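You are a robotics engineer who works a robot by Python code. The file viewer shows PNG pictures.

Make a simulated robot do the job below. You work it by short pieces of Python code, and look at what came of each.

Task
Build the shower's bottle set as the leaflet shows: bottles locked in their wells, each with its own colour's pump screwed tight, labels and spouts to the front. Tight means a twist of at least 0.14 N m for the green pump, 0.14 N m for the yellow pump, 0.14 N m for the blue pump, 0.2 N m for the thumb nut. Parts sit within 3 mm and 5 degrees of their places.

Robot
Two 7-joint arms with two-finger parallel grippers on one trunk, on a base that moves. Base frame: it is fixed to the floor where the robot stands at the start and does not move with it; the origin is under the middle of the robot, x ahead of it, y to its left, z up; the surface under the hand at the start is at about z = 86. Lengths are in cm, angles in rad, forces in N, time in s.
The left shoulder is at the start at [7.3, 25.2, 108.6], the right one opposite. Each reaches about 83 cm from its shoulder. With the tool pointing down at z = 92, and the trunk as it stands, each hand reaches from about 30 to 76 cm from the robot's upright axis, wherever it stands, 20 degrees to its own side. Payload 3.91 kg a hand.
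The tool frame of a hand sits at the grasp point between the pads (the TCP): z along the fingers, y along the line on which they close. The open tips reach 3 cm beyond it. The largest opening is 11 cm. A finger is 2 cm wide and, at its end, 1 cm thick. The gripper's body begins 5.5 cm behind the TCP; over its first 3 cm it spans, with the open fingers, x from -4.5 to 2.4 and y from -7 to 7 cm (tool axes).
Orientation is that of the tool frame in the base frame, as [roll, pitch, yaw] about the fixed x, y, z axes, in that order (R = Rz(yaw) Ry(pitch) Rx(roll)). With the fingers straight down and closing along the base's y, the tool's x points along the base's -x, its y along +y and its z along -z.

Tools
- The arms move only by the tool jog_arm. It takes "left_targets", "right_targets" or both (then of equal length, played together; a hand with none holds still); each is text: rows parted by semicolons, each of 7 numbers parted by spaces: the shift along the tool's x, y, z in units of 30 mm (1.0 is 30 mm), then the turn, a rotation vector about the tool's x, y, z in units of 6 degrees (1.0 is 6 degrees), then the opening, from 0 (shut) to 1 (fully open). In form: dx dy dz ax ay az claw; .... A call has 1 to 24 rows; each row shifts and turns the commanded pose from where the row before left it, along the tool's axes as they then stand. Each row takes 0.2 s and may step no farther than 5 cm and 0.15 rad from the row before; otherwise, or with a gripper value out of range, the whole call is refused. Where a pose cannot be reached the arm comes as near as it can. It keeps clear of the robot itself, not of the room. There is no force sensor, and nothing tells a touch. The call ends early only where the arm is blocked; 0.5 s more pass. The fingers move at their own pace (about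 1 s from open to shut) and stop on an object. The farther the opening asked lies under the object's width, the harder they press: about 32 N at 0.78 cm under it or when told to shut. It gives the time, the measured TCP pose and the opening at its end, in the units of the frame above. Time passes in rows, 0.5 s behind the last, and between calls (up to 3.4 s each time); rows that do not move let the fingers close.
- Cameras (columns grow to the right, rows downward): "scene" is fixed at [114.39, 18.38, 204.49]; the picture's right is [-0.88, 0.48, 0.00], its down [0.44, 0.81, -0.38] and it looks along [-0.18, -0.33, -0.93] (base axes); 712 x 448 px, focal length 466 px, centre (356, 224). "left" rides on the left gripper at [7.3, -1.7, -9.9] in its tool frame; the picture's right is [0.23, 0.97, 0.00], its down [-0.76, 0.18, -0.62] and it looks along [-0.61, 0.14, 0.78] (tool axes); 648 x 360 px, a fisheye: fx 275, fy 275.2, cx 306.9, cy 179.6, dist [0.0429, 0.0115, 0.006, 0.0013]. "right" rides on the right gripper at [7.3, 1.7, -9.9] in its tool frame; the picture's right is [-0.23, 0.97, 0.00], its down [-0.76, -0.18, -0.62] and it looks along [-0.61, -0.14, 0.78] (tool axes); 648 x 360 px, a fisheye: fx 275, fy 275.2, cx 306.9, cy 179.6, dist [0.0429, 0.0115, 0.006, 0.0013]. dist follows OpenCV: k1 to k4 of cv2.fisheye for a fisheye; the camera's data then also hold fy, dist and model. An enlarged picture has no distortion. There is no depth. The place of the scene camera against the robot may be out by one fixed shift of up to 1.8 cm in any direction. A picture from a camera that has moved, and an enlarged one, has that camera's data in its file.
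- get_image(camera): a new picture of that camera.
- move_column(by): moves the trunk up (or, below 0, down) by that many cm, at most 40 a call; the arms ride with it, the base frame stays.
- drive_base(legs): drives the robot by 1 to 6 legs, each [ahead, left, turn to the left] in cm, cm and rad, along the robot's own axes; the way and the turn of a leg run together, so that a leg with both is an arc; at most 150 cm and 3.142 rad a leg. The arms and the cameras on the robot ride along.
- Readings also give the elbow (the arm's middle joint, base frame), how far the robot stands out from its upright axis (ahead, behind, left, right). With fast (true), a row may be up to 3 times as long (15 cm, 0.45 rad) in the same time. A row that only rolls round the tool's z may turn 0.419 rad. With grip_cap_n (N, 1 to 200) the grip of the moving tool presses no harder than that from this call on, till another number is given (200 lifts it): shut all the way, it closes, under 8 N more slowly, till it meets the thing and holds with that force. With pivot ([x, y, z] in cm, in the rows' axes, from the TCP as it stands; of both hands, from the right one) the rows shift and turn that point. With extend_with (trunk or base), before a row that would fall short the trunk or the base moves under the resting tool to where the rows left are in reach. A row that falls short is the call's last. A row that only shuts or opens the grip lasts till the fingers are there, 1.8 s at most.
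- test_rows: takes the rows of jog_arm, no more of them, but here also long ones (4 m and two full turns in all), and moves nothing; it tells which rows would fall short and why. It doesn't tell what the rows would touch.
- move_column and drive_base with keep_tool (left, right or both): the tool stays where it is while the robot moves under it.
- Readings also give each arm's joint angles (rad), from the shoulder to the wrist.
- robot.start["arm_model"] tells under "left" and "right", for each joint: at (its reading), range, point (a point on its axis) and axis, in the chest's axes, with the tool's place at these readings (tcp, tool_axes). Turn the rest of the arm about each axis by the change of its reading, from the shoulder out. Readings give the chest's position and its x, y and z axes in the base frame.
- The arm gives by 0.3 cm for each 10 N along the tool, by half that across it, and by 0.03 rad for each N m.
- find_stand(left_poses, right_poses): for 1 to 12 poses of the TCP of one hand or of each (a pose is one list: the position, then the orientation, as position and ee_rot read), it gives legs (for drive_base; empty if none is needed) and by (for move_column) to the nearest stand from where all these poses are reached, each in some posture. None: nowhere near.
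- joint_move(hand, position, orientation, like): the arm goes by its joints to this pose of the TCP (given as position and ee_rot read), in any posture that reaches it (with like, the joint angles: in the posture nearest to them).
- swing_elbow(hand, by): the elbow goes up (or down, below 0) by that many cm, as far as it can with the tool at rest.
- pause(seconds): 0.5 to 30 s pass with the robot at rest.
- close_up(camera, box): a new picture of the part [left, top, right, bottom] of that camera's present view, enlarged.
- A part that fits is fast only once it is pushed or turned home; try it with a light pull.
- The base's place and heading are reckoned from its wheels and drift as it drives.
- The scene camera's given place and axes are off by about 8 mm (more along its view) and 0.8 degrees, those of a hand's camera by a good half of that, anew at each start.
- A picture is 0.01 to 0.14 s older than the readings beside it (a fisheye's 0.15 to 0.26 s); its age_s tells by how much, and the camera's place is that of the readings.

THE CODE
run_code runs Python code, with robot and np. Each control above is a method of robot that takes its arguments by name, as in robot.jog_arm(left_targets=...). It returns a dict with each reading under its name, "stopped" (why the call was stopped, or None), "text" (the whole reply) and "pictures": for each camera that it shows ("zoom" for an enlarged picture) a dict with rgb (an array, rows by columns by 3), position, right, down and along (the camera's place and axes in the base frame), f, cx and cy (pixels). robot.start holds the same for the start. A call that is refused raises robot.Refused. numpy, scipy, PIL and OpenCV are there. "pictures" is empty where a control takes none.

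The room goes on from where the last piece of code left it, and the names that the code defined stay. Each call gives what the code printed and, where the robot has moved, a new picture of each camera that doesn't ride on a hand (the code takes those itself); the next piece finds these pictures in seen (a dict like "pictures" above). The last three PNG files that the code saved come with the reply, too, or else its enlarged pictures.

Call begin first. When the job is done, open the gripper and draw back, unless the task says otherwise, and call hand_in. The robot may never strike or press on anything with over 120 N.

Request:
begin()

```text
The code runs in /workdir/runs/start0.
time: 0.0
left_position: [33.9, 13.8, 115.31]
left_ee_rot: [3.141, 0.0, -3.142]
left_grip_width: 11.01
left_joint angles: [2.517, 0.604, -1.147, 2.042, 2.213, -1.951, 1.642]
left_elbow: [33.52, 41.8, 121.0]
right_position: [39.85, -16.85, 117.24]
right_ee_rot: [3.14, 0.001, 3.141]
right_grip_width: 11.02
right_joint angles: [2.557, 0.648, -1.241, 1.845, -1.012, 2.011, -1.754]
right_elbow: [32.32, -43.02, 121.63]
trunk travel left (down, up): [-35.0, 16.4]
robot x, y, heading: [0.03, 0.22, 0.005]
stands out: [44.4, 30.6, 49.1, 50.3]
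chest position: [5.51, -0.02, 109.63]
chest axes: [[0.8595, 0.0, -0.5112], [0.0, 1.0, 0.0], [0.5112, 0.0, 0.8595]]
at 0 s; pictures: scene
```

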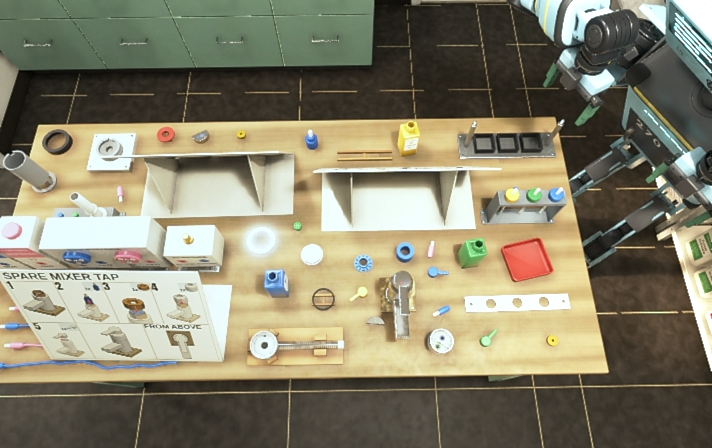

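```python
import numpy as np, json
from PIL import Image
print(robot.start.keys())
print(robot.start['text'])
for k,v in robot.start['pictures'].items():
    print(k,{a:b for a,b in v.items() if a!='rgb'})
print(robot.start['arm_model'])
r=robot.close_up(camera='scene',box=[430,100,620,260])
r=robot.close_up(camera='scene',box=[430,220,620,380])
r=robot.close_up(camera='scene',box=[280,110,500,250])
```

```text
dict_keys(['stopped', 'text', 'time', 'left_position', 'left_ee_rot', 'left_grip_width', 'left_joint angles', 'left_elbow', 'right_position', 'right_ee_rot', 'right_grip_width', 'right_joint angles', 'right_elbow', 'trunk travel left (down, up)', 'robot x, y, heading', 'stands out', 'chest position', 'chest axes', 'pictures', 'arm_model'])
time: 0.0
left_position: [33.9, 13.8, 115.31]
left_ee_rot: [3.141, 0.0, -3.142]
left_grip_width: 11.01
left_joint angles: [2.517, 0.604, -1.147, 2.042, 2.213, -1.951, 1.642]
left_elbow: [33.52, 41.8, 121.0]
right_position: [39.85, -16.85, 117.24]
right_ee_rot: [3.14, 0.001, 3.141]
right_grip_width: 11.02
right_joint angles: [2.557, 0.648, -1.241, 1.845, -1.012, 2.011, -1.754]
right_elbow: [32.32, -43.02, 121.63]
trunk travel left (down, up): [-35.0, 16.4]
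robot x, y, heading: [0.03, 0.22, 0.005]
stands out: [44.4, 30.6, 49.1, 50.3]
chest position: [5.51, -0.02, 109.63]
chest axes: [[0.8595, 0.0, -0.5112], [0.0, 1.0, 0.0], [0.5112, 0.0, 0.8595]]
scene {'position': array([114.39,  18.38, 204.49]), 'right': array([-0.8783,  0.4781,  0.    ]), 'down': array([ 0.4426,  0.8132, -0.3779]), 'along': array([-0.1807, -0.3319, -0.9259]), 'f': 466.4, 'cx': 356.0, 'cy': 224.0, 'age_s': 0.043}
right {'position': array([ 32.41, -15.06, 127.22]), 'right': array([0.2278, 0.9737, 0.0017]), 'down': array([ 0.7612, -0.1792,  0.6233]), 'along': array([ 0.6072, -0.1407, -0.782 ]), 'f': 275.0, 'cx': 306.9, 'cy': 179.6, 'fy': 275.2, 'dist': array([0.0429, 0.0115, 0.006 , 0.0013]), 'model': 'fisheye', 'age_s': 0.188}
left {'position': array([ 26.5 ,  12.02, 125.11]), 'right': array([-2.280e-01,  9.736e-01, -7.000e-04]), 'down': array([0.7609, 0.1787, 0.6238]), 'along': array([ 0.6074,  0.1417, -0.7816]), 'f': 275.0, 'cx': 306.9, 'cy': 179.6, 'fy': 275.2, 'dist': array([0.0429, 0.0115, 0.006 , 0.0013]), 'model': 'fisheye', 'age_s': 0.172}
{'left': {'at': [2.51607, 0.60353, -1.14686, 2.04169, 2.21308, -1.95128, 1.64148], 'range': [[-1.15192, 2.96706], [-0.40143, 2.56563], [-2.56563, 2.56563], [0.03491, 2.51327], [-2.86234, 2.86234], [-2.00713, 2.00713], [-3.00197, 3.00197]], 'point': [[2.0, 18.2, 0.0], [2.0, 25.2, 0.0], [6.81, 30.87, 6.66], [17.95, 41.83, 24.19], [16.78, 33.23, 29.68], [11.64, 13.88, 35.65], [14.45, 13.88, 30.92]], 'axis': [[0.0, -1.0, 0.0], [-0.8107, 0.0, 0.5855], [-0.4821, -0.5675, -0.6675], [0.8756, -0.3388, -0.3444], [0.246, 0.9262, -0.2856], [-0.8574, 0.0706, -0.5098], [-0.5111, -0.0002, 0.8595]], 'slides': [False, False, False, False, False, False, False], 'tcp': [21.35, 13.88, 19.32], 'tool_axes': [[-0.8595, -0.0001, -0.5111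], [-0.0002, 1.0, 0.0001], [0.5111, 0.0002, -0.8595]]}, 'right': {'at': [2.55778, 0.64822, -1.24075, 1.84446, -1.01177, 2.00992, -1.75336], 'range': [[-1.15192, 2.96706], [-0.40143, 2.56563], [-2.56563, 2.56563], [0.03491, 2.51327], [-2.86234, 2.86234], [-2.00713, 2.00713], [-3.00197, 3.00197]], 'point': [[2.0, -18.2, 0.0], [2.0, -25.2, 0.0], [6.39, -31.23, 6.64], [16.76, -43.03, 24.1], [17.32, -35.42, 30.99], [15.73, -16.84, 40.41], [18.55, -16.84, 35.68]], 'axis': [[0.0, -1.0, 0.0], [0.8343, 0.0, -0.5513], [0.4395, -0.6037, 0.6651], [-0.8972, -0.2583, 0.3583], [-0.0759, 0.8893, 0.451], [-0.8447, 0.183, -0.503], [0.5118, 0.0013, -0.8591]], 'slides': [False, False, False, False, False, False, False], 'tcp': [25.46, -16.82, 24.09], 'tool_axes': [[-0.8591, 0.0014, -0.5118], [0.0006, 1.0, 0.0018], [0.5118, 0.0013, -0.8591]]}}
at 0 s; pictures: 002_zoom.png, 003_zoom.png, 004_zoom.png
```

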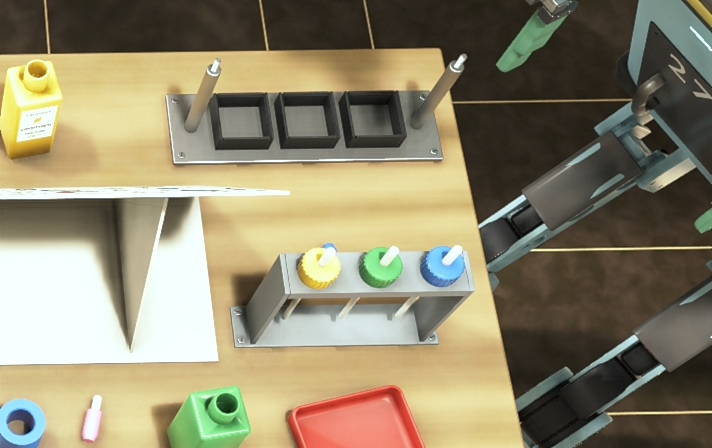

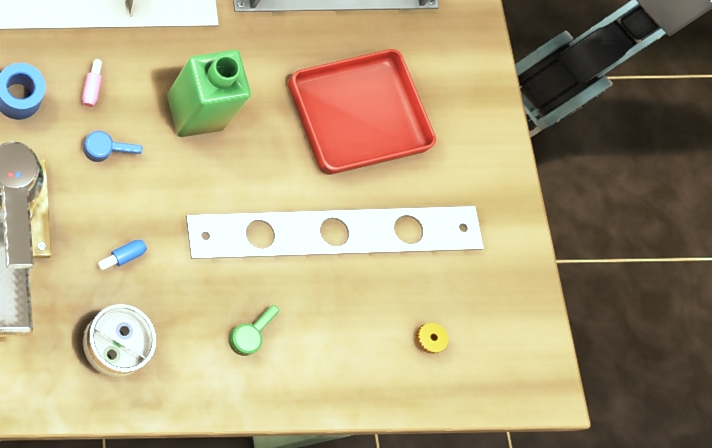

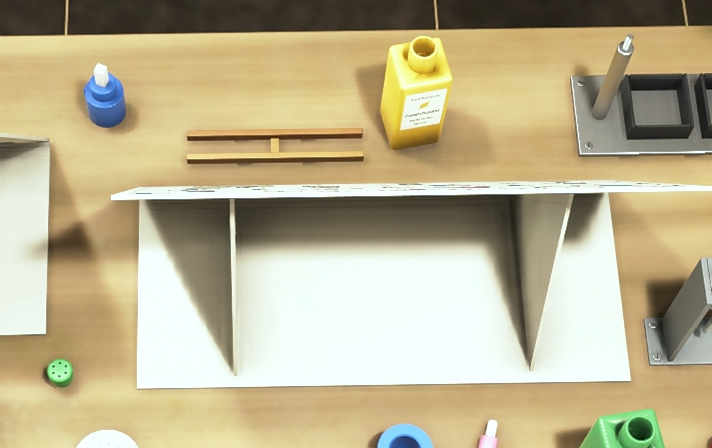

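```python
def show(name,img):
    Image.fromarray(img).save(name+'.png')
for c in ['left','right']:
    r=robot.get_image(camera=c); show(c,r['pictures'][c]['rgb'])
r=robot.close_up(camera='scene',box=[0,240,260,400]); show('z',r['pictures']['zoom']['rgb'])
print(r['pictures']['zoom'].keys(), {a:b for a,b in r['pictures']['zoom'].items() if a!='rgb'})
```

```text
dict_keys(['position', 'right', 'down', 'along', 'f', 'cx', 'cy', 'age_s', 'rgb']) {'position': array([114.39,  18.38, 204.49]), 'right': array([-0.8783,  0.4781,  0.    ]), 'down': array([ 0.4426,  0.8132, -0.3779]), 'along': array([-0.1807, -0.3319, -0.9259]), 'f': 1277.2, 'cx': 974.9, 'cy': -38.9, 'age_s': 0.043}
at 0 s; pictures: left.png, right.png, z.png
```

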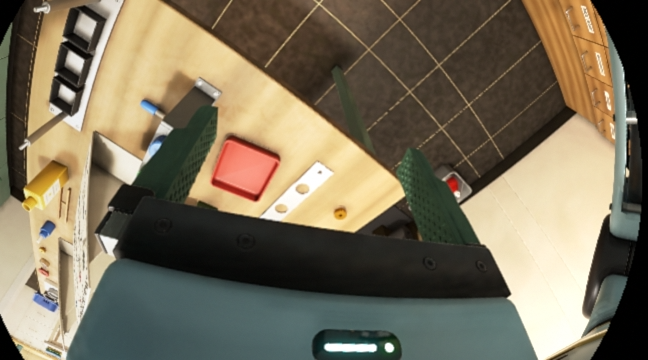

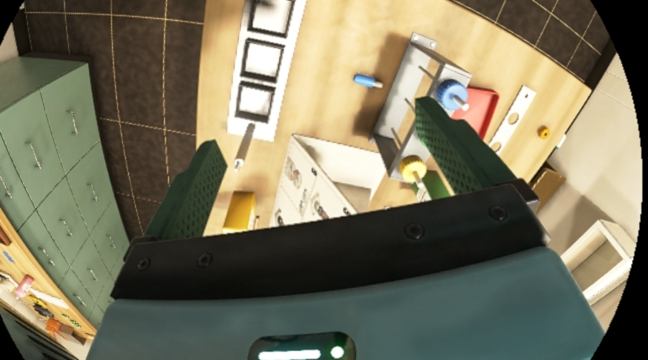

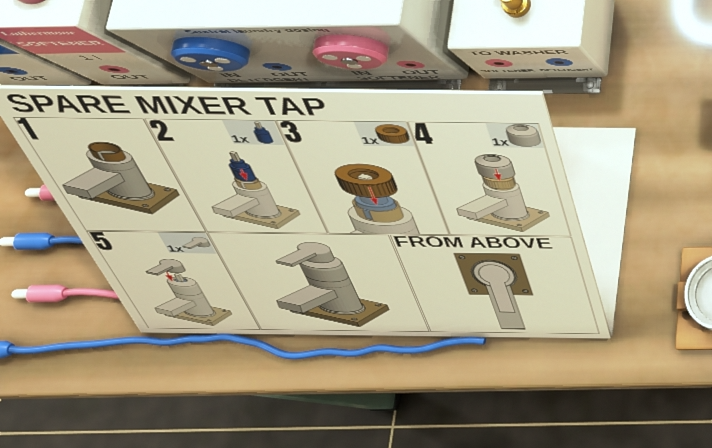

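```python
import cv2
from scipy.spatial.transform import Rotation as Rot
np.set_printoptions(precision=2,suppress=True,linewidth=150)
def ray(p,u,v):
    if p.get('model')=='fisheye':
        K=np.array([[p['f'],0,p['cx']],[0,p['fy'],p['cy']],[0,0,1.]])
        x=(u-p['cx'])/p['f']; y=(v-p['cy'])/p['fy']
        td=np.hypot(x,y); k=p['dist']; th=td
        for _ in range(20):
            th=td/(1+k[0]*th**2+k[1]*th**4+k[2]*th**6+k[3]*th**8)
        s=np.sin(th)/max(td,1e-9)
        d=np.array([x*s,y*s,np.cos(th)])
    else:
        d=np.array([(u-p['cx'])/p['f'],(v-p['cy'])/p['f'],1.])
    w=d[0]*np.array(p['right'])+d[1]*np.array(p['down'])+d[2]*np.array(p['along'])
    return np.array(p['position'],float),w/np.linalg.norm(w)
def hit(p,u,v,z):
    o,d=ray(p,u,v); return o+d*(z-o[2])/d[2]
def proj(p,X):
    X=np.array(X,float)-p['position']
    x,y,z=X@p['right'],X@p['down'],X@p['along']
    if p.get('model')=='fisheye':
        r=np.hypot(x,y); th=np.arctan2(r,z); k=p['dist']
        td=th*(1+k[0]*th**2+k[1]*th**4+k[2]*th**6+k[3]*th**8)
        return np.array([p['cx']+p['f']*td*x/max(r,1e-9),p['cy']+p['fy']*td*y/max(r,1e-9)])
    return np.array([p['cx']+p['f']*x/z,p['cy']+p['f']*y/z])
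def tri(obs):
    A=np.zeros((3,3));b=np.zeros(3);rs=[]
    for p,u,v in obs:
        o,d=ray(p,u,v);M=np.eye(3)-np.outer(d,d);A+=M;b+=M@o;rs.append((o,M))
    X=np.linalg.solve(A,b)
    return X,[round(float(np.linalg.norm(M@(X-o))),2) for o,M in rs]
S0=robot.start['pictures']['scene']
for n,(u,v,z) in dict(c1=(555,117,86),c2=(609,373,86),c3=(38,124,86),c4=(0,382,86),w1=(485,145,86),w2=(508,144,86),w3=(531,143,86),yb=(406,150,86),gb=(470,262,86),bb=(276,290,86),bar=(517,302,86),nut=(552,341,86),gh=(486,341,86),bh=(433,272,86),yh=(362,292,86),rack=(521,216,86),leafL=(322,172,86),leafR=(472,170,86),cab1=(373,66,0),cab2=(20,70,0),tray=(527,260,86)).items():
    print(n,hit(S0,u,v,z))
robot.close_up(camera='scene',box=[230,210,460,375])
robot.close_up(camera='scene',box=[0,100,280,275])
robot.close_up(camera='scene',box=[500,0,712,300])
```

```text
c1 [ 21.63 -26.02  86.  ]
c2 [56.   39.58 86.  ]
c3 [159.72 -98.34  86.  ]
c4 [186.3  -28.99  86.  ]
w1 [ 45.84 -28.01  86.  ]
w2 [ 39.69 -25.04  86.  ]
w3 [ 33.52 -22.08  86.  ]
yb [ 67.17 -37.68  86.  ]
gb [69.89 -0.05 86.  ]
bb [118.33 -17.77  86.  ]
bar [65.29 14.68 86.  ]
nut [63.45 26.86 86.  ]
gh [77.88 19.   86.  ]
bh [79.98 -2.41 86.  ]
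yh [98.99 -6.65 86.  ]
rack [50.08 -4.39 86.  ]
leafL [ 92.13 -42.95  86.  ]
leafR [ 53.89 -22.88  86.  ]
cab1 [  21.45 -132.82    0.  ]
cab2 [ 192.47 -222.79    0.  ]
tray [56.26  6.74 86.  ]
at 0 s; pictures: 008_zoom.png, 009_zoom.png, 010_zoom.png
```

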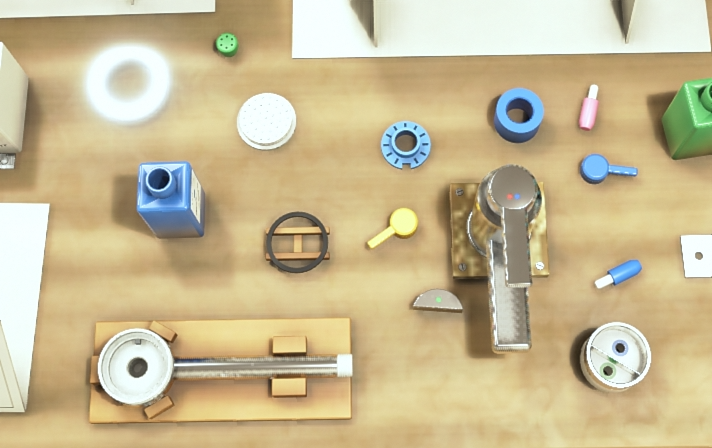

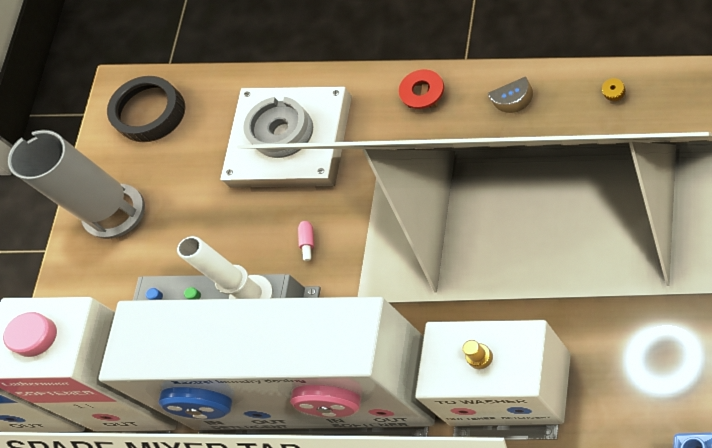

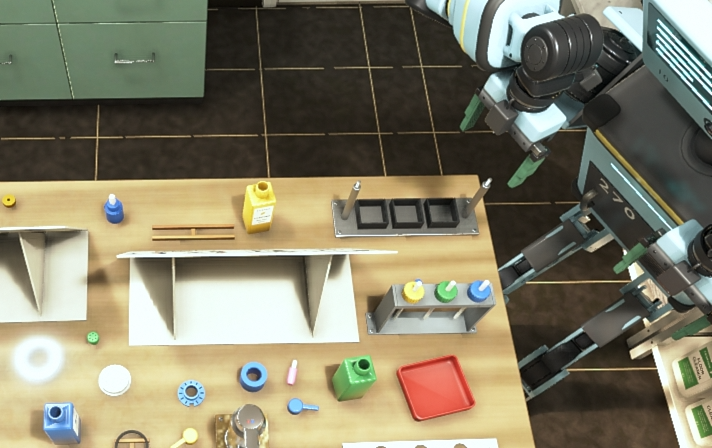

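```python
ST=dict(robot.start)
def upd(r):
    for k,v in r.items():
        if k not in('pictures',): ST[k]=v
    return r
def RM(rpy): return Rot.from_euler('xyz',rpy).as_matrix()
def RPY(R): return Rot.from_matrix(R).as_euler('xyz')
def pose(h): return np.array(ST[h+'_position'],float),RM(ST[h+'_ee_rot'])
TO=np.array([21.63,-26.02]); TA=np.arctan2(-0.464,0.886)
def Rz(a): return Rot.from_euler('z',a).as_matrix()
def T2B(a,b,z):
    v=Rz(TA)@np.array([a,b,0.]); return np.array([v[0]+TO[0],v[1]+TO[1],z])
def B2T(X):
    v=Rz(-TA)@np.array([X[0]-TO[0],X[1]-TO[1],X[2]]); return v
for n,(u,v,z) in dict(w1=(485,145,86),w2=(508,144,86),w3=(531,143,86),yb=(406,150,86),gb=(470,262,86),bb=(276,290,86),bar=(517,302,86),nut=(552,341,86),nut2=(241,134,86),gh=(486,341,86),bh=(433,272,86),yh=(362,292,86),rack=(521,216,86),leafL=(322,172,86),leafR=(472,170,86),cab1=(373,66,0),tray=(527,260,86),cart=(672,235,60),cart2=(712,340,60),leg=(585,205,20),leg2=(590,255,20)).items():
    print(n,B2T(hit(S0,u,v,z)))
print('robot',B2T([0,0,0]))
for c in ['left','right']:
    r=robot.close_up(camera=c,box=[340,0,648,300]) if c=='left' else robot.close_up(camera=c,box=[200,0,560,240])
r=robot.close_up(camera='scene',box=[560,130,712,400])
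print(r.keys())
```

```text
w1 [22.37  9.48 86.  ]
w2 [15.55  9.24 86.  ]
w3 [ 8.71  9.01 86.  ]
yb [45.75 10.8  86.  ]
gb [30.7 45.4 86. ]
bb [81.84 52.17 86.  ]
bar [19.79 56.31 86.  ]
nut [12.52 66.25 86.  ]
nut2 [94.58  4.51 86.  ]
gh [28.95 65.98 86.  ]
bh [40.74 47.99 86.  ]
yh [59.55 53.06 86.  ]
rack [15.17 32.36 86.  ]
leafL [70.31 17.71 86.  ]
leafR [27.12 17.75 86.  ]
cab1 [ 49.39 -94.7    0.  ]
tray [15.48 45.08 86.  ]
cart [-44.02  29.02  60.  ]
cart2 [-46.89  63.19  60.  ]
leg [-39.26  -0.24  20.  ]
leg2 [-36.73  22.57  20.  ]
robot [-31.23  13.02   0.  ]
dict_keys(['stopped', 'text', '1.66 times; it has an f, cx and cy of its own', 'pictures'])
at 0 s; pictures: 011_zoom.png, 012_zoom.png, 013_zoom.png
```

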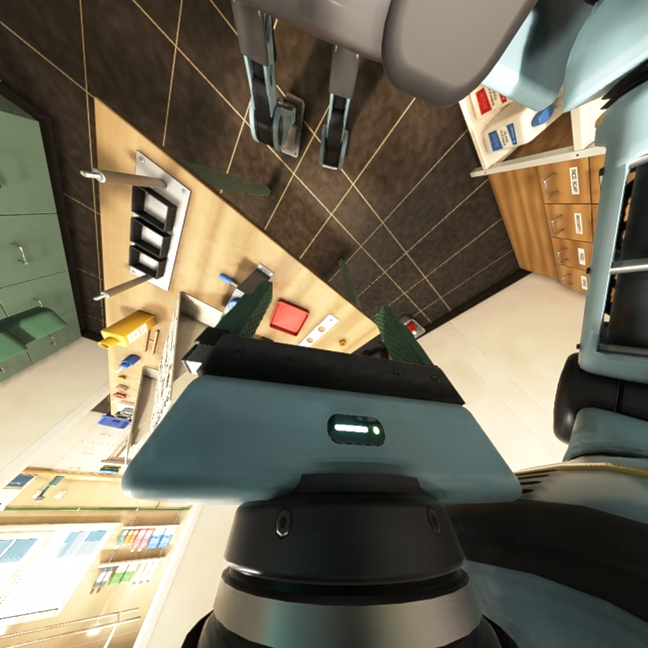

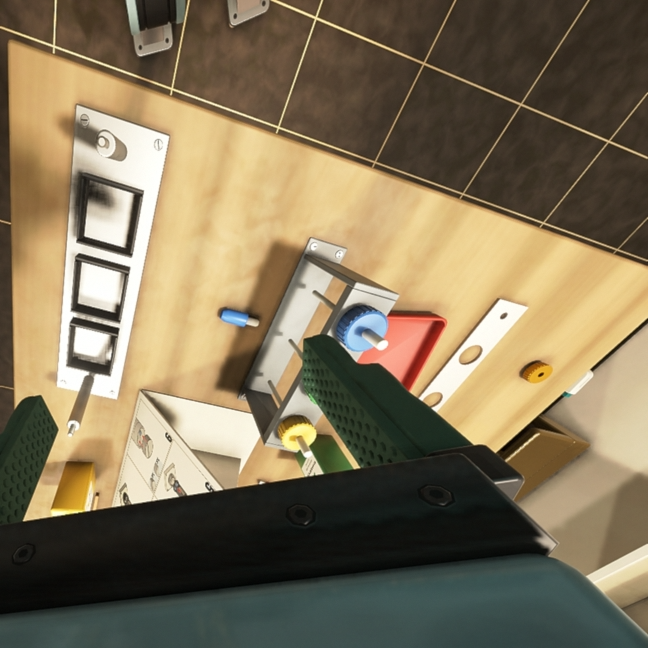

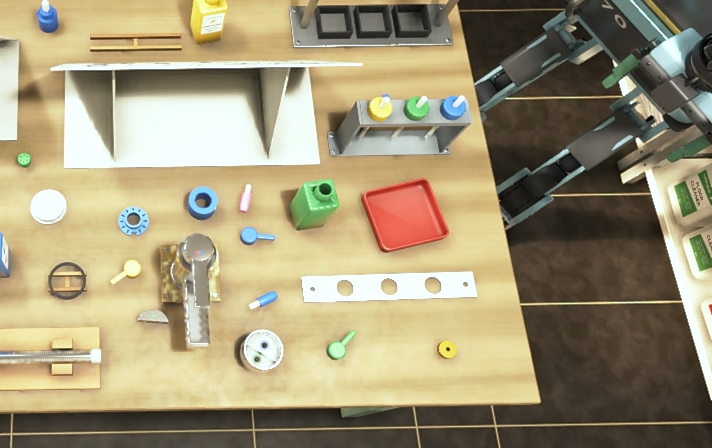

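```python
from scipy.optimize import least_squares
AM=robot.start['arm_model']
def fk_chest(h,q,full=False):
    m=AM[h]; R=np.eye(3); t=np.zeros(3); pts=[]
    for i in range(7):
        ax=np.array(m['axis'][i]); ax=ax/np.linalg.norm(ax); p=np.array(m['point'][i])
        pts.append(R@p+t)
        Ri=Rot.from_rotvec(ax*(q[i]-m['at'][i])).as_matrix()
        t=R@(p-Ri@p)+t; R=R@Ri
    P=R@np.array(m['tcp'])+t; Rt=R@np.array(m['tool_axes']).T
    return (P,Rt,pts) if full else (P,Rt)
def chest(): return np.array(ST['chest position']),np.array(ST['chest axes']).T
def fk(h,q,ch=None):
    c,C=ch or chest(); P,R=fk_chest(h,q); return c+C@P,C@R
for h in ['left','right']:
    print(fk(h,ST[h+'_joint angles']),pose(h))
def ik(h,P,R,q0=None,ch=None,w=0.02):
    q0=np.array(ST[h+'_joint angles'] if q0 is None else q0,float)
    rg=np.array(AM[h]['range']); lo=rg[:,0]+0.02; hi=rg[:,1]-0.02
    def f(q):
        p,r=fk(h,q,ch)
        return np.r_[p-P,20*Rot.from_matrix(r@R.T).as_rotvec(),w*(q-q0)]
    s=least_squares(f,np.clip(q0,lo+1e-3,hi-1e-3),bounds=(lo,hi))
    return s.x,np.linalg.norm(s.fun[:6])
def Rdown(yaw):  # yaw: direction (base frame) toward which the camera looks (tool -x)
    return Rz(yaw)@np.diag([-1.,1,-1])
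def RT(yawT_deg,tilt_deg=0):
    # tool pointing down, tool -x along table direction yawT; tilt>0 swings the fingers toward that direction
    return Rz(TA+np.radians(yawT_deg))@Rot.from_euler('y',-np.radians(tilt_deg)).as_matrix()@np.diag([-1.,1,-1])
GR={'left':1.0,'right':1.0}
def mkrows(P0,R0,wps,g0,step=4.0,astep=0.13):
    rows=[];P,R,g=P0,R0,g0
    for wp in wps:
        P1,R1=np.array(wp[0],float),wp[1]; g1=wp[2] if len(wp)>2 and wp[2] is not None else g
        st=wp[3] if len(wp)>3 else step
        rv=Rot.from_matrix(R.T@R1).as_rotvec()
        n=max(1,int(np.ceil(max(np.linalg.norm(P1-P)/st,np.linalg.norm(rv)/astep))))
        dP=(P1-P)/n; dR=Rot.from_rotvec(rv/n).as_matrix()
        for i in range(n):
            rows.append(np.r_[R.T@dP/3.0,rv/n/np.radians(6),g1]); R=R@dR
        P,R,g=P1,R1,g1
    return rows
def fmt(rows): return '; '.join(' '.join('%.5f'%x for x in r) for r in rows)
def test(h,wps):
    P,R=pose(h); rows=mkrows(P,R,wps,GR[h],step=400,astep=10)
    return robot.test_rows(**{h+'_targets':fmt(rows)})['text']
Pv=T2B(44,0,118); Rv=RT(80,15)
print(Pv,Rv)
print(ik('right',Pv,Rv))
print(test('right',[(Pv,Rv)]))
```

```text
(array([ 33.73,  13.87, 115.34]), array([[-1., -0.,  0.],
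       [-0.,  1.,  0.],
       [-0.,  0., -1.]])) (array([ 33.9 ,  13.8 , 115.31]), array([[-1.,  0.,  0.],
       [ 0.,  1.,  0.],
       [ 0.,  0., -1.]]))
(array([ 39.7 , -16.85, 117.28]), array([[-1.,  0., -0.],
       [ 0.,  1., -0.],
       [ 0., -0., -1.]])) (array([ 39.85, -16.85, 117.24]), array([[-1.,  0.,  0.],
       [ 0.,  1.,  0.],
       [-0.,  0., -1.]]))
[ 60.61 -46.43 118.  ] [[-0.59 -0.79  0.16]
 [-0.76  0.61  0.2 ]
 [-0.26  0.   -0.97]]
(array([ 2.36,  0.99, -1.12,  1.44, -1.57,  1.87, -2.98]), np.float64(14.533717562024735))
right hand would fall short: row 1 (row 1: joint 6, 7 at its end (1 is at the shoulder); short by 14.9 cm and 0.384 rad; another posture of the arm reaches the last pose; with extend_with the robot looks for a place from which the rows are in reach)
at 0 s; pictures: scene
```

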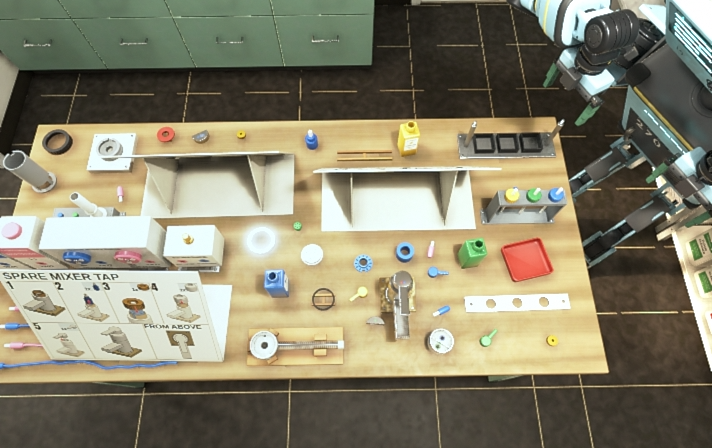

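```python
CAMP={'right':np.array([7.3,1.7,-9.9]),'left':np.array([7.3,-1.7,-9.9])}
for (a,b,z) in [(42,-5,118),(40,-10,115),(38,-5,120)]:
  for yaw in [20,35,50,65]:
    for tilt in [10,25]:
        P=T2B(a,b,z);R=RT(yaw,tilt)
        q,e=ik('right',P,R)
        cam=P+R@CAMP['right']; d=R.T@(T2B(48,24,98)-cam)
        print((a,b,z),yaw,tilt,q,round(e,1),'cam',B2T(cam),'dir',np.degrees(np.arctan2(-d[0],d[2])).round(),np.degrees(np.arctan2(d[1],d[2])).round())
```

```text
(42, -5, 118) 20 10 [ 2.63  0.9  -1.53  0.99 -1.58  1.96 -2.92] 0.0 cam [ 33.05  -6.45 126.48] dir 31.0 36.0
(42, -5, 118) 20 25 [ 2.58  1.07 -1.42  1.3  -1.66  1.77 -2.8 ] 0.0 cam [ 31.27  -7.1  123.89] dir 21.0 34.0
(42, -5, 118) 35 10 [ 2.59  0.97 -1.45  1.14 -1.57  1.95 -2.98] 2.8 cam [ 33.73  -8.72 126.48] dir 37.0 29.0
(42, -5, 118) 35 25 [ 2.58  1.1  -1.42  1.32 -1.57  1.73 -2.98] 1.4 cam [ 32.18  -9.8  123.89] dir 26.0 27.0
(42, -5, 118) 50 10 [ 2.52  1.02 -1.33  1.29 -1.57  1.95 -2.98] 6.8 cam [ 34.97 -10.73 126.48] dir 41.0 20.0
(42, -5, 118) 50 25 [ 2.47  1.13 -1.27  1.42 -1.57  1.74 -2.98] 5.7 cam [ 33.76 -12.18 123.89] dir 30.0 18.0
(42, -5, 118) 65 10 [ 2.42  1.04 -1.17  1.4  -1.56  1.99 -2.98] 10.9 cam [ 36.69 -12.36 126.48] dir 43.0 8.0
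(42, -5, 118) 65 25 [ 2.31  1.13 -1.04  1.49 -1.57  1.8  -2.98] 10.1 cam [ 35.9  -14.07 123.89] dir 32.0 7.0
(40, -10, 115) 20 10 [ 2.58  1.09 -1.47  1.2  -1.6   1.97 -2.9 ] 0.0 cam [ 31.05 -11.45 123.48] dir 38.0 43.0
(40, -10, 115) 20 25 [ 2.53  1.24 -1.37  1.46 -1.65  1.76 -2.82] 0.0 cam [ 29.27 -12.1  120.89] dir 28.0 39.0
(40, -10, 115) 35 10 [ 2.55  1.13 -1.42  1.31 -1.57  1.95 -2.98] 2.8 cam [ 31.73 -13.72 123.48] dir 44.0 35.0
(40, -10, 115) 35 25 [ 2.54  1.27 -1.39  1.47 -1.57  1.73 -2.98] 1.9 cam [ 30.18 -14.8  120.89] dir 33.0 31.0
(40, -10, 115) 50 10 [ 2.44  1.16 -1.26  1.43 -1.57  1.98 -2.98] 6.9 cam [ 32.97 -15.73 123.48] dir 48.0 24.0
(40, -10, 115) 50 25 [ 2.36  1.28 -1.16  1.55 -1.57  1.76 -2.98] 6.3 cam [ 31.76 -17.18 120.89] dir 36.0 20.0
(40, -10, 115) 65 10 [ 2.36  1.18 -1.15  1.52 -1.54  1.99 -2.98] 11.2 cam [ 34.69 -17.36 123.48] dir 49.0 9.0
(40, -10, 115) 65 25 [ 2.1   1.24 -0.82  1.6  -1.57  1.85 -2.98] 10.7 cam [ 33.9  -19.07 120.89] dir 38.0 8.0
(38, -5, 120) 20 10 [ 2.76  0.97 -1.63  1.17 -1.47  1.99 -2.8 ] 0.0 cam [ 29.05  -6.45 128.48] dir 33.0 32.0
(38, -5, 120) 20 25 [ 2.61  1.11 -1.37  1.44 -1.63  1.86 -2.71] 0.0 cam [ 27.27  -7.1  125.89] dir 22.0 30.0
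(38, -5, 120) 35 10 [ 2.72  0.99 -1.56  1.21 -1.46  1.99 -2.98] 1.2 cam [ 29.73  -8.72 128.48] dir 38.0 24.0
(38, -5, 120) 35 25 [ 2.59  1.12 -1.32  1.39 -1.55  1.84 -2.98] 0.0 cam [ 28.18  -9.8  125.89] dir 27.0 22.0
(38, -5, 120) 50 10 [ 2.63  1.05 -1.41  1.35 -1.46  1.99 -2.98] 5.1 cam [ 30.97 -10.73 128.48] dir 41.0 14.0
(38, -5, 120) 50 25 [ 2.37  1.12 -1.02  1.47 -1.57  1.91 -2.98] 4.2 cam [ 29.76 -12.18 125.89] dir 30.0 12.0
(38, -5, 120) 65 10 [ 2.55  1.08 -1.29  1.46 -1.44  1.99 -2.98] 9.2 cam [ 32.69 -12.36 128.48] dir 42.0 2.0
(38, -5, 120) 65 25 [ 2.2   1.09 -0.76  1.52 -1.55  1.99 -2.98] 8.4 cam [ 31.9  -14.07 125.89] dir 31.0 2.0
at 0 s; pictures: none, as the robot has not moved
```

```python
def move(h,wps,step=4.0,astep=0.13,verbose=True,**kw):
    P,R=pose(h); rows=mkrows(P,R,wps,GR[h],step,astep)
    for i in range(0,len(rows),24):
        r=upd(robot.jog_arm(**{h+'_targets':fmt(rows[i:i+24])},**kw))
        GR[h]=float(rows[i:i+24][-1][6])
        if r['stopped']:
            print('STOPPED',r['stopped']); print(r['text']); break
    P,R=pose(h)
    if verbose: print(h,'T',B2T(P),'err',P-np.array(wps[-1][0]),'rot',np.degrees(Rot.from_matrix(R@wps[-1][1].T).as_rotvec()),'w',ST[h+'_grip_width'],'q',ST[h+'_joint angles'])
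    return r
PICS={}
def pic(c,name=None,box=None,save=True):
    r=robot.get_image(camera=c) if box is None else robot.close_up(camera=c,box=[int(round(x)) for x in box])
    p=r['pictures'][c if box is None else 'zoom']
    name=name or c
    PICS[name]=p
    if save: show(name,p['rgb'])
    return p
r=move('right',[(T2B(38,-7,120),RT(30,22))])
print(r['text'])
p=pic('right')
print(proj(p,T2B(48,24,98)))
```

```text
right T [ 37.94  -7.05 119.97] err [-0.08 -0.02 -0.03] rot [0.13 0.18 0.08] w 11.02 q [2.628, 1.126, -1.37, 1.353, -1.564, 1.899, -2.944]
time: 2.4
left_position: [33.91, 13.84, 115.29]
left_ee_rot: [3.141, 0.0, -3.142]
left_grip_width: 11.01
left_joint angles: [2.515, 0.604, -1.147, 2.042, 2.213, -1.951, 1.642]
left_elbow: [33.52, 41.8, 121.0]
right_position: [51.97, -49.87, 119.97]
right_ee_rot: [3.139, 0.381, -3.1]
right_grip_width: 11.02
right_joint angles: [2.628, 1.126, -1.37, 1.353, -1.564, 1.899, -2.944]
right_elbow: [21.68, -53.91, 117.6]
right joints allow a turn about the tool's z of: [5.934, 0.0]
trunk travel left (down, up): [-35.0, 16.4]
robot x, y, heading: [0.03, 0.22, 0.005]
stands out: [54.3, 30.6, 49.2, 60.5]
chest position: [5.52, 0.02, 109.67]
chest axes: [[0.8596, -0.0001, -0.5109], [0.0, 1.0, -0.0003], [0.5109, 0.0003, 0.8596]]
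[454.2  109.71]
at 2 s; pictures: scene, right.png
```

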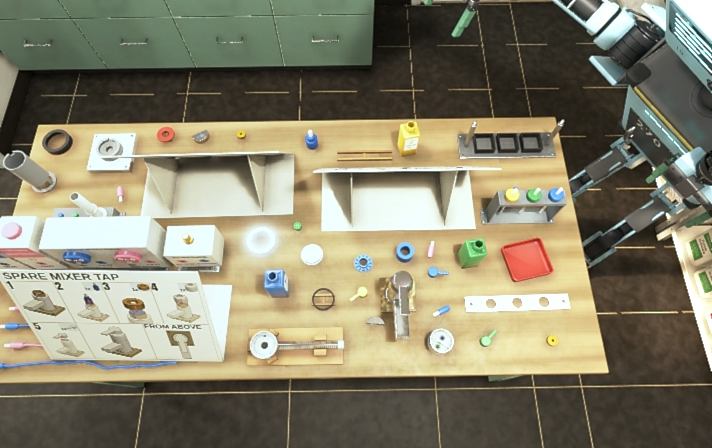

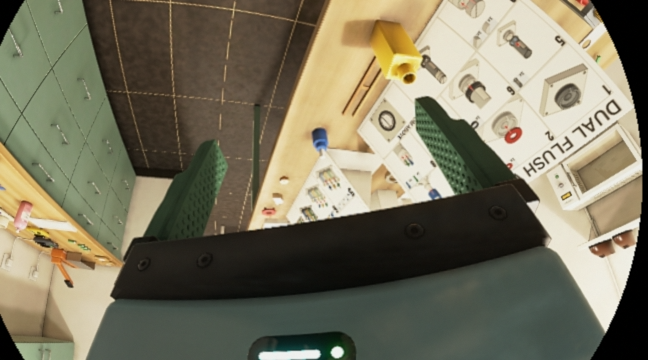

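```python
p=pic('right','a',[280,150,380,230])
p=pic('right','b',[120,0,400,220])
```

```text
at 2 s; pictures: a.png, b.png
```

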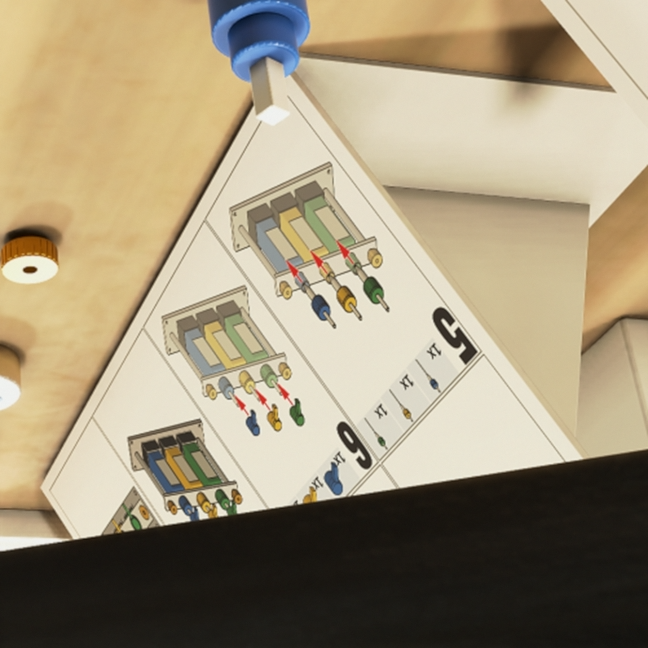

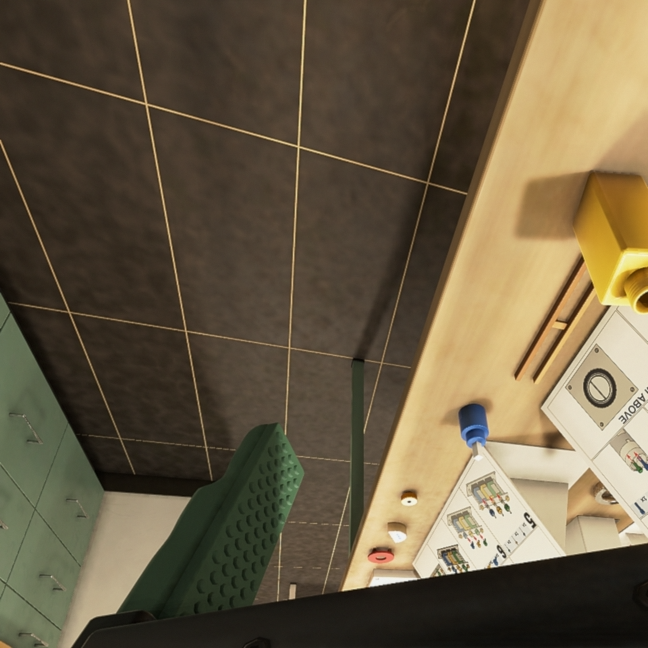

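```python
r=move('right',[(np.array([30,-55,120.]),Rdown(np.radians(-70)))])
p=pic('right')
p=pic('right','a',[100,0,540,200])
```

```text
right T [ 32.13 -11.94 120.08] err [14.55  3.5   0.08] rot [ -8.75 -13.12  47.15] w 11.02 q [2.934, 1.246, -1.679, 1.511, -1.457, 2.016, -2.484]
at 4 s; pictures: scene, right.png, a.png
```

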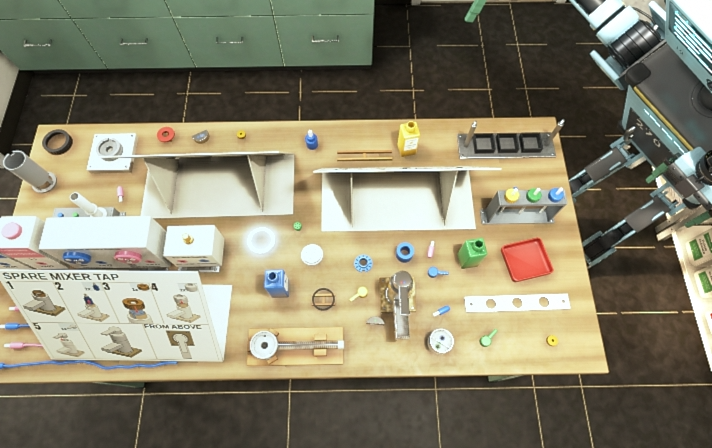

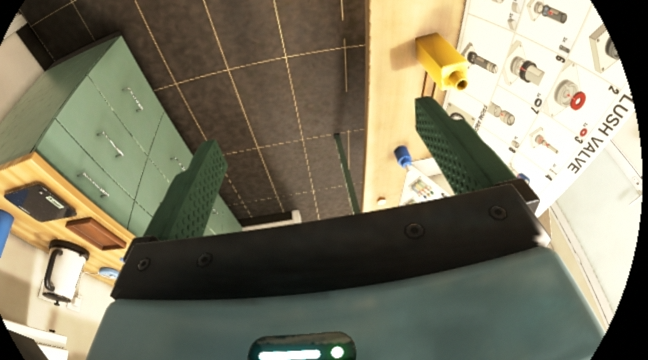

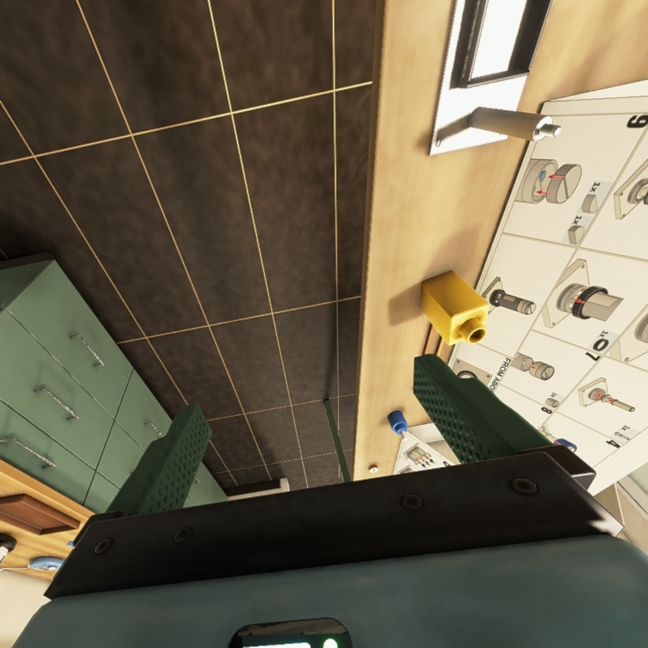

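```python
def move(h,wps,step=4.0,astep=0.13,verbose=True,check=True,**kw):
    P,R=pose(h); rows=mkrows(P,R,wps,GR[h],step,astep)
    if check:
        rr=rows if len(rows)<=24 else mkrows(P,R,wps,GR[h],400,10)
        t=robot.test_rows(**{h+'_targets':fmt(rr)})['text']
        if 'would fall short' in t:
            print('NOT MOVED:',t); raise RuntimeError('unreachable')
    for i in range(0,len(rows),24):
        r=upd(robot.jog_arm(**{h+'_targets':fmt(rows[i:i+24])},**kw))
        GR[h]=float(rows[i:i+24][-1][6])
        if r['stopped'] or 'short' in r['text']:
            print('STOPPED',r['stopped']); print(r['text']); raise RuntimeError('stopped')
    P,R=pose(h)
    if verbose: print(h,'T',B2T(P),'err',P-np.array(wps[-1][0]),'rot',np.degrees(Rot.from_matrix(R@wps[-1][1].T).as_rotvec()),'w',ST[h+'_grip_width'],'q',ST[h+'_joint angles'])
    return r
print(r['text'])
print(test('right',[(pose('right')[0]+[0,0,-1],pose('right')[1])]))
pl=pic('left','a',[200,0,648,160])
pl2=pic('left','b',[420,0,648,200])
print({a:b for a,b in pl.items() if a!='rgb'})
```

```text
time: 3.7
left_position: [33.92, 13.79, 115.3]
left_ee_rot: [3.141, 0.0, -3.142]
left_grip_width: 11.01
left_joint angles: [2.515, 0.604, -1.147, 2.042, 2.213, -1.951, 1.642]
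left_elbow: [33.37, 41.62, 121.44]
right_position: [44.55, -51.5, 120.08]
right_ee_rot: [3.082, 0.261, 2.74]
right_grip_width: 11.02
right_joint angles: [2.934, 1.246, -1.679, 1.511, -1.457, 2.016, -2.484]
right_elbow: [16.74, -55.75, 118.1]
right hand out of reach, approached as far as the arm can: row 4 (row 4: joint 1, 6 at its end (1 is at the shoulder); short by 0.6 cm and 0.035 rad)
right joints allow a turn about the tool's z of: [5.411, -0.524]
trunk travel left (down, up): [-35.0, 16.4]
robot x, y, heading: [0.03, 0.22, 0.005]
stands out: [48.6, 30.6, 49.1, 62.0]
chest position: [5.53, -0.03, 109.66]
chest axes: [[0.8596, 0.0001, -0.511], [0.0, 1.0, 0.0001], [0.511, 0.0, 0.8596]]
every row is in reach
{'position': array([ 26.53,  12.  , 125.1 ]), 'right': array([-0.23,  0.97, -0.  ]), 'down': array([0.76, 0.18, 0.62]), 'along': array([ 0.61,  0.14, -0.78]), 'f': 248.2, 'cx': 115.6, 'cy': 532.1, 'age_s': 0.182}
at 4 s; pictures: scene, a.png, b.png
```

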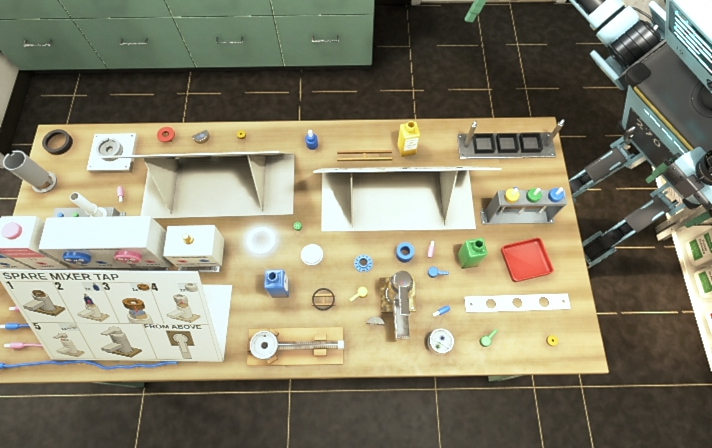

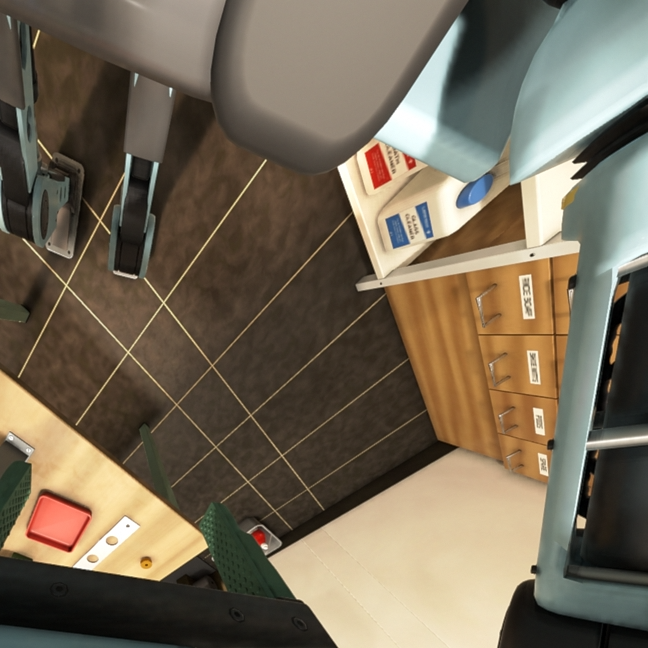

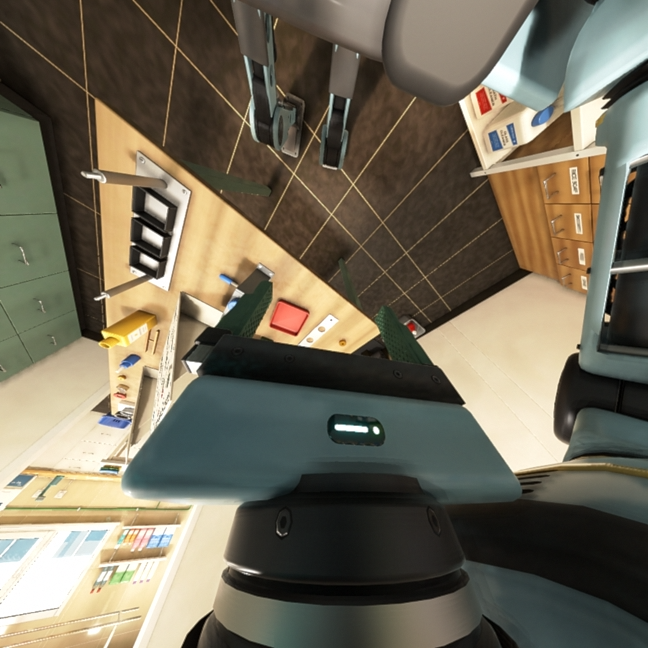

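```python
for n,(u,v) in dict(post=(358,287),dr1=(385,292),dr2=(437,440),wall2=(280,542),tleg=(143,427),tleg2=(25,312),red=(258,545),footL=(127,277),footR=(60,255),footR2=(70,160)).items():
    print(n,B2T(hit(pl,u,v,0)),hit(pl,u,v,0))
for n,(u,v) in dict(cabcorner=(373,66),cabfar=(20,70),topedge=(480,3),topr=(540,5),wallL=(0,110),bl=(0,447),br=(711,447),shelf1=(665,240),shelf2=(711,368)).items():
    print(n,B2T(hit(S0,u,v,0)))
p=pic('scene','a',[356,0,712,224])
p=pic('scene','b',[534,150,712,448])
```

```text
post [-80.43  93.33   0.  ] [-6.32 93.98  0.  ]
dr1 [-86.39 102.21   0.  ] [ -7.48 104.61   0.  ]
dr2 [-86.57 183.69  -0.  ] [ 30.16 176.86  -0.  ]
wall2 [ -2.94 189.4    0.  ] [106.89 143.13   0.  ]
tleg [ 4.59 68.76  0.  ] [57.6  32.77  0.  ]
tleg2 [4.17 5.73 0.  ] [ 27.99 -22.88   0.  ]
red [  8.02 180.79   0.  ] [112.61 130.41   0.  ]
footL [-27.87  28.61   0.  ] [10.22 12.25  0.  ]
footR [-16.82   7.75   0.  ] [ 10.33 -11.35   0.  ]
footR2 [-34.75  -0.37   0.  ] [ -9.32 -10.23   0.  ]
cabcorner [ 49.39 -94.7    0.  ]
cabfar [242.63 -95.06   0.  ]
topedge [ -14.8  -140.03    0.  ]
topr [ -49.76 -137.9     0.  ]
wallL [246.42 -68.85   0.  ]
bl [202.79  92.07   0.  ]
br [-78.88  96.59   0.  ]
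shelf1 [-83.92   9.3    0.  ]
shelf2 [-88.    66.71  -0.  ]
at 4 s; pictures: a.png, b.png
```

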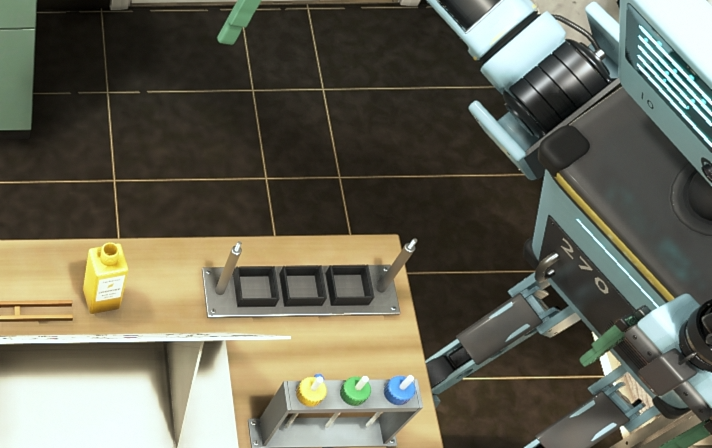

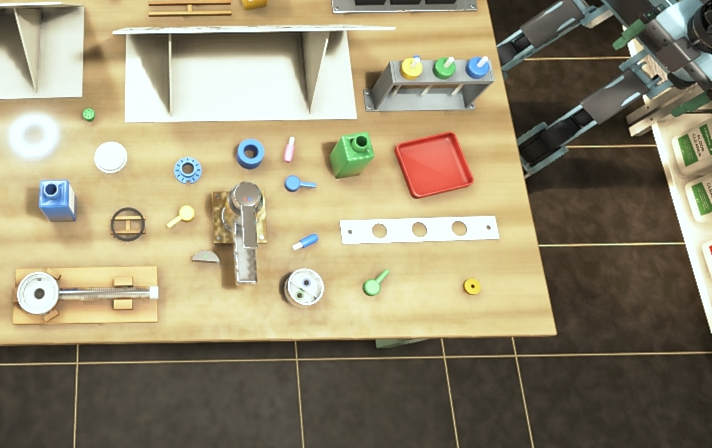

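```python
r=move('right',[(np.array([40,-22,114.]),Rdown(0))])
r=upd(robot.move_column(by=14)); print(r['text'])
```

```text
right T [ 14.39  12.06 113.97] err [-0.03 -0.01 -0.03] rot [-0.03  0.11 -0.03] w 11.02 q [2.752, 0.845, -1.581, 1.953, -0.981, 1.836, -1.953]
time: 8.2
left_position: [33.99, 13.91, 129.07]
left_ee_rot: [-3.138, -0.005, -3.138]
left_grip_width: 11.01
left_joint angles: [2.101, 0.574, -1.14, 1.929, 2.068, -2.007, 1.525]
left_elbow: [29.98, 41.08, 133.87]
right_position: [40.23, -22.06, 127.7]
right_ee_rot: [3.138, -0.001, 3.137]
right_grip_width: 11.02
right_joint angles: [2.112, 0.763, -1.264, 1.806, -1.192, 2.009, -1.972]
right_elbow: [26.66, -46.2, 132.82]
trunk travel left (down, up): [-49.0, 2.4]
robot x, y, heading: [0.03, 0.22, 0.005]
stands out: [45.1, 28.0, 48.3, 53.6]
chest position: [0.56, 0.06, 124.41]
chest axes: [[0.9745, 0.0, -0.2243], [0.0, 1.0, -0.0001], [0.2243, 0.0001, 0.9745]]
at 8 s; pictures: scene
```

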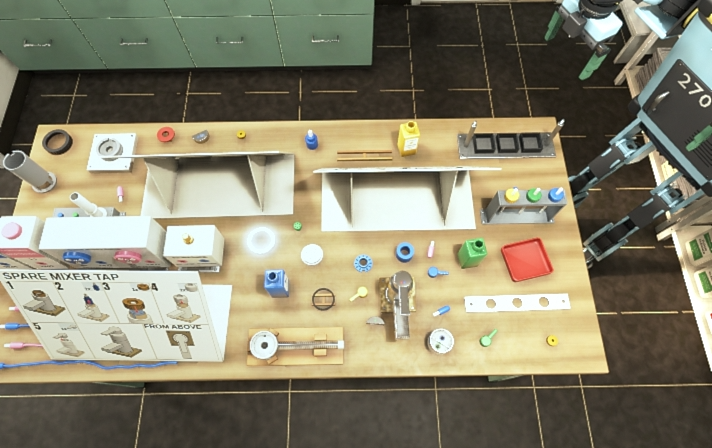

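```python
for n,(u,v) in dict(s1=(616,82),s2=(625,45),s3=(650,150),s4=(665,235)).items():
    print(n,B2T(hit(S0,u,v,0)))
p=pic('scene','a',[534,0,712,150])
```

```text
s1 [-81.67 -81.75   0.  ]
s2 [ -92.53 -107.2     0.  ]
s3 [-89.26 -39.16  -0.  ]
s4 [-84.59   6.82   0.  ]
at 8 s; pictures: a.png
```

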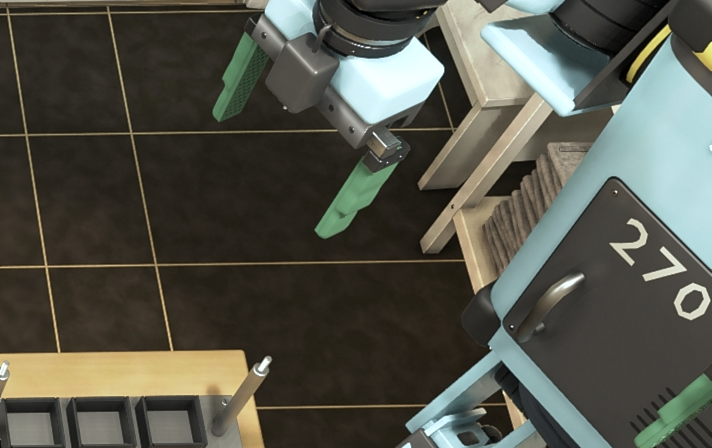

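```python
def base():
    x,y,h=ST['robot x, y, heading']; t=B2T([x,y,0]); return t[0],t[1],np.degrees(h-TA)
def drive(pts,**kw):
    x,y,h=ST['robot x, y, heading']; legs=[]
    for p in pts:
        if len(p)==2:
            X=T2B(p[0],p[1],0); d=Rz(-h)@np.array([X[0]-x,X[1]-y,0]); legs.append([float(d[0]),float(d[1]),0.0]); x,y=X[0],X[1]
        else:
            dh=(np.radians(p[0])+TA-h+np.pi)%(2*np.pi)-np.pi; legs.append([0.0,0.0,float(dh)]); h+=dh
    r=upd(robot.drive_base(legs=legs,**kw))
    print('base',np.round(base(),1),'stopped',r['stopped'],'stands out',ST['stands out'])
    if r['stopped']: print(r['text'])
    return r
r=drive([(-31,-42),(15,-45)])
print(r['text'])
```

```text
base [ 15.1 -45.9  27.1] stopped None stands out [45.0, 28.0, 48.2, 53.6]
time: 15.8
left_position: [47.54, -60.12, 129.28]
left_ee_rot: [-3.139, -0.003, 3.134]
left_grip_width: 11.01
left_joint angles: [2.103, 0.574, -1.138, 1.927, 2.068, -2.009, 1.525]
left_elbow: [43.76, -32.97, 134.01]
right_position: [53.57, -96.21, 127.93]
right_ee_rot: [3.14, -0.001, 3.128]
right_grip_width: 11.02
right_joint angles: [2.115, 0.761, -1.264, 1.805, -1.19, 2.011, -1.97]
right_elbow: [39.98, -119.88, 132.87]
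trunk travel left (down, up): [-49.1, 2.4]
robot x, y, heading: [13.73, -73.72, -0.01]
stands out: [45.0, 28.0, 48.2, 53.6]
chest position: [13.86, -73.71, 124.4]
chest axes: [[0.9747, -0.0089, -0.2235], [0.0092, 1.0, 0.0003], [0.2235, -0.0024, 0.9747]]
at 16 s; pictures: scene
```

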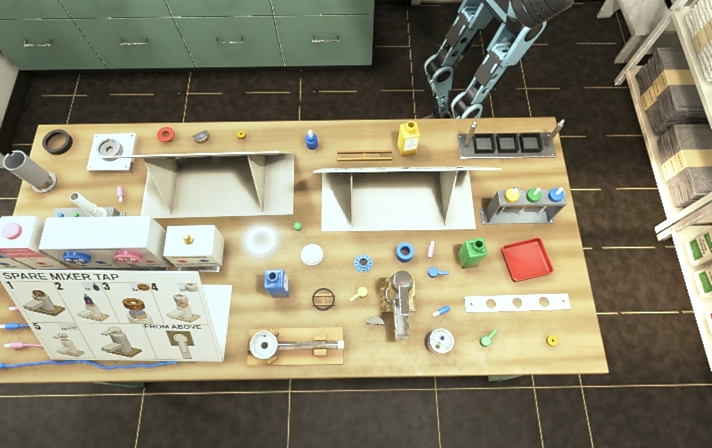

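```python
r=drive([(90,),(85,-44)])
for h in ['left','right']: print(h,B2T(pose(h)[0]))
p=pic('right'); p=pic('left')
```

```text
base [ 85.1 -42.8  90.6] stopped None stands out [44.9, 28.0, 48.3, 53.5]
left [ 70.77  -9.31 129.36]
right [106.73  -2.69 128.  ]
at 25 s; pictures: scene, right.png, left.png
```

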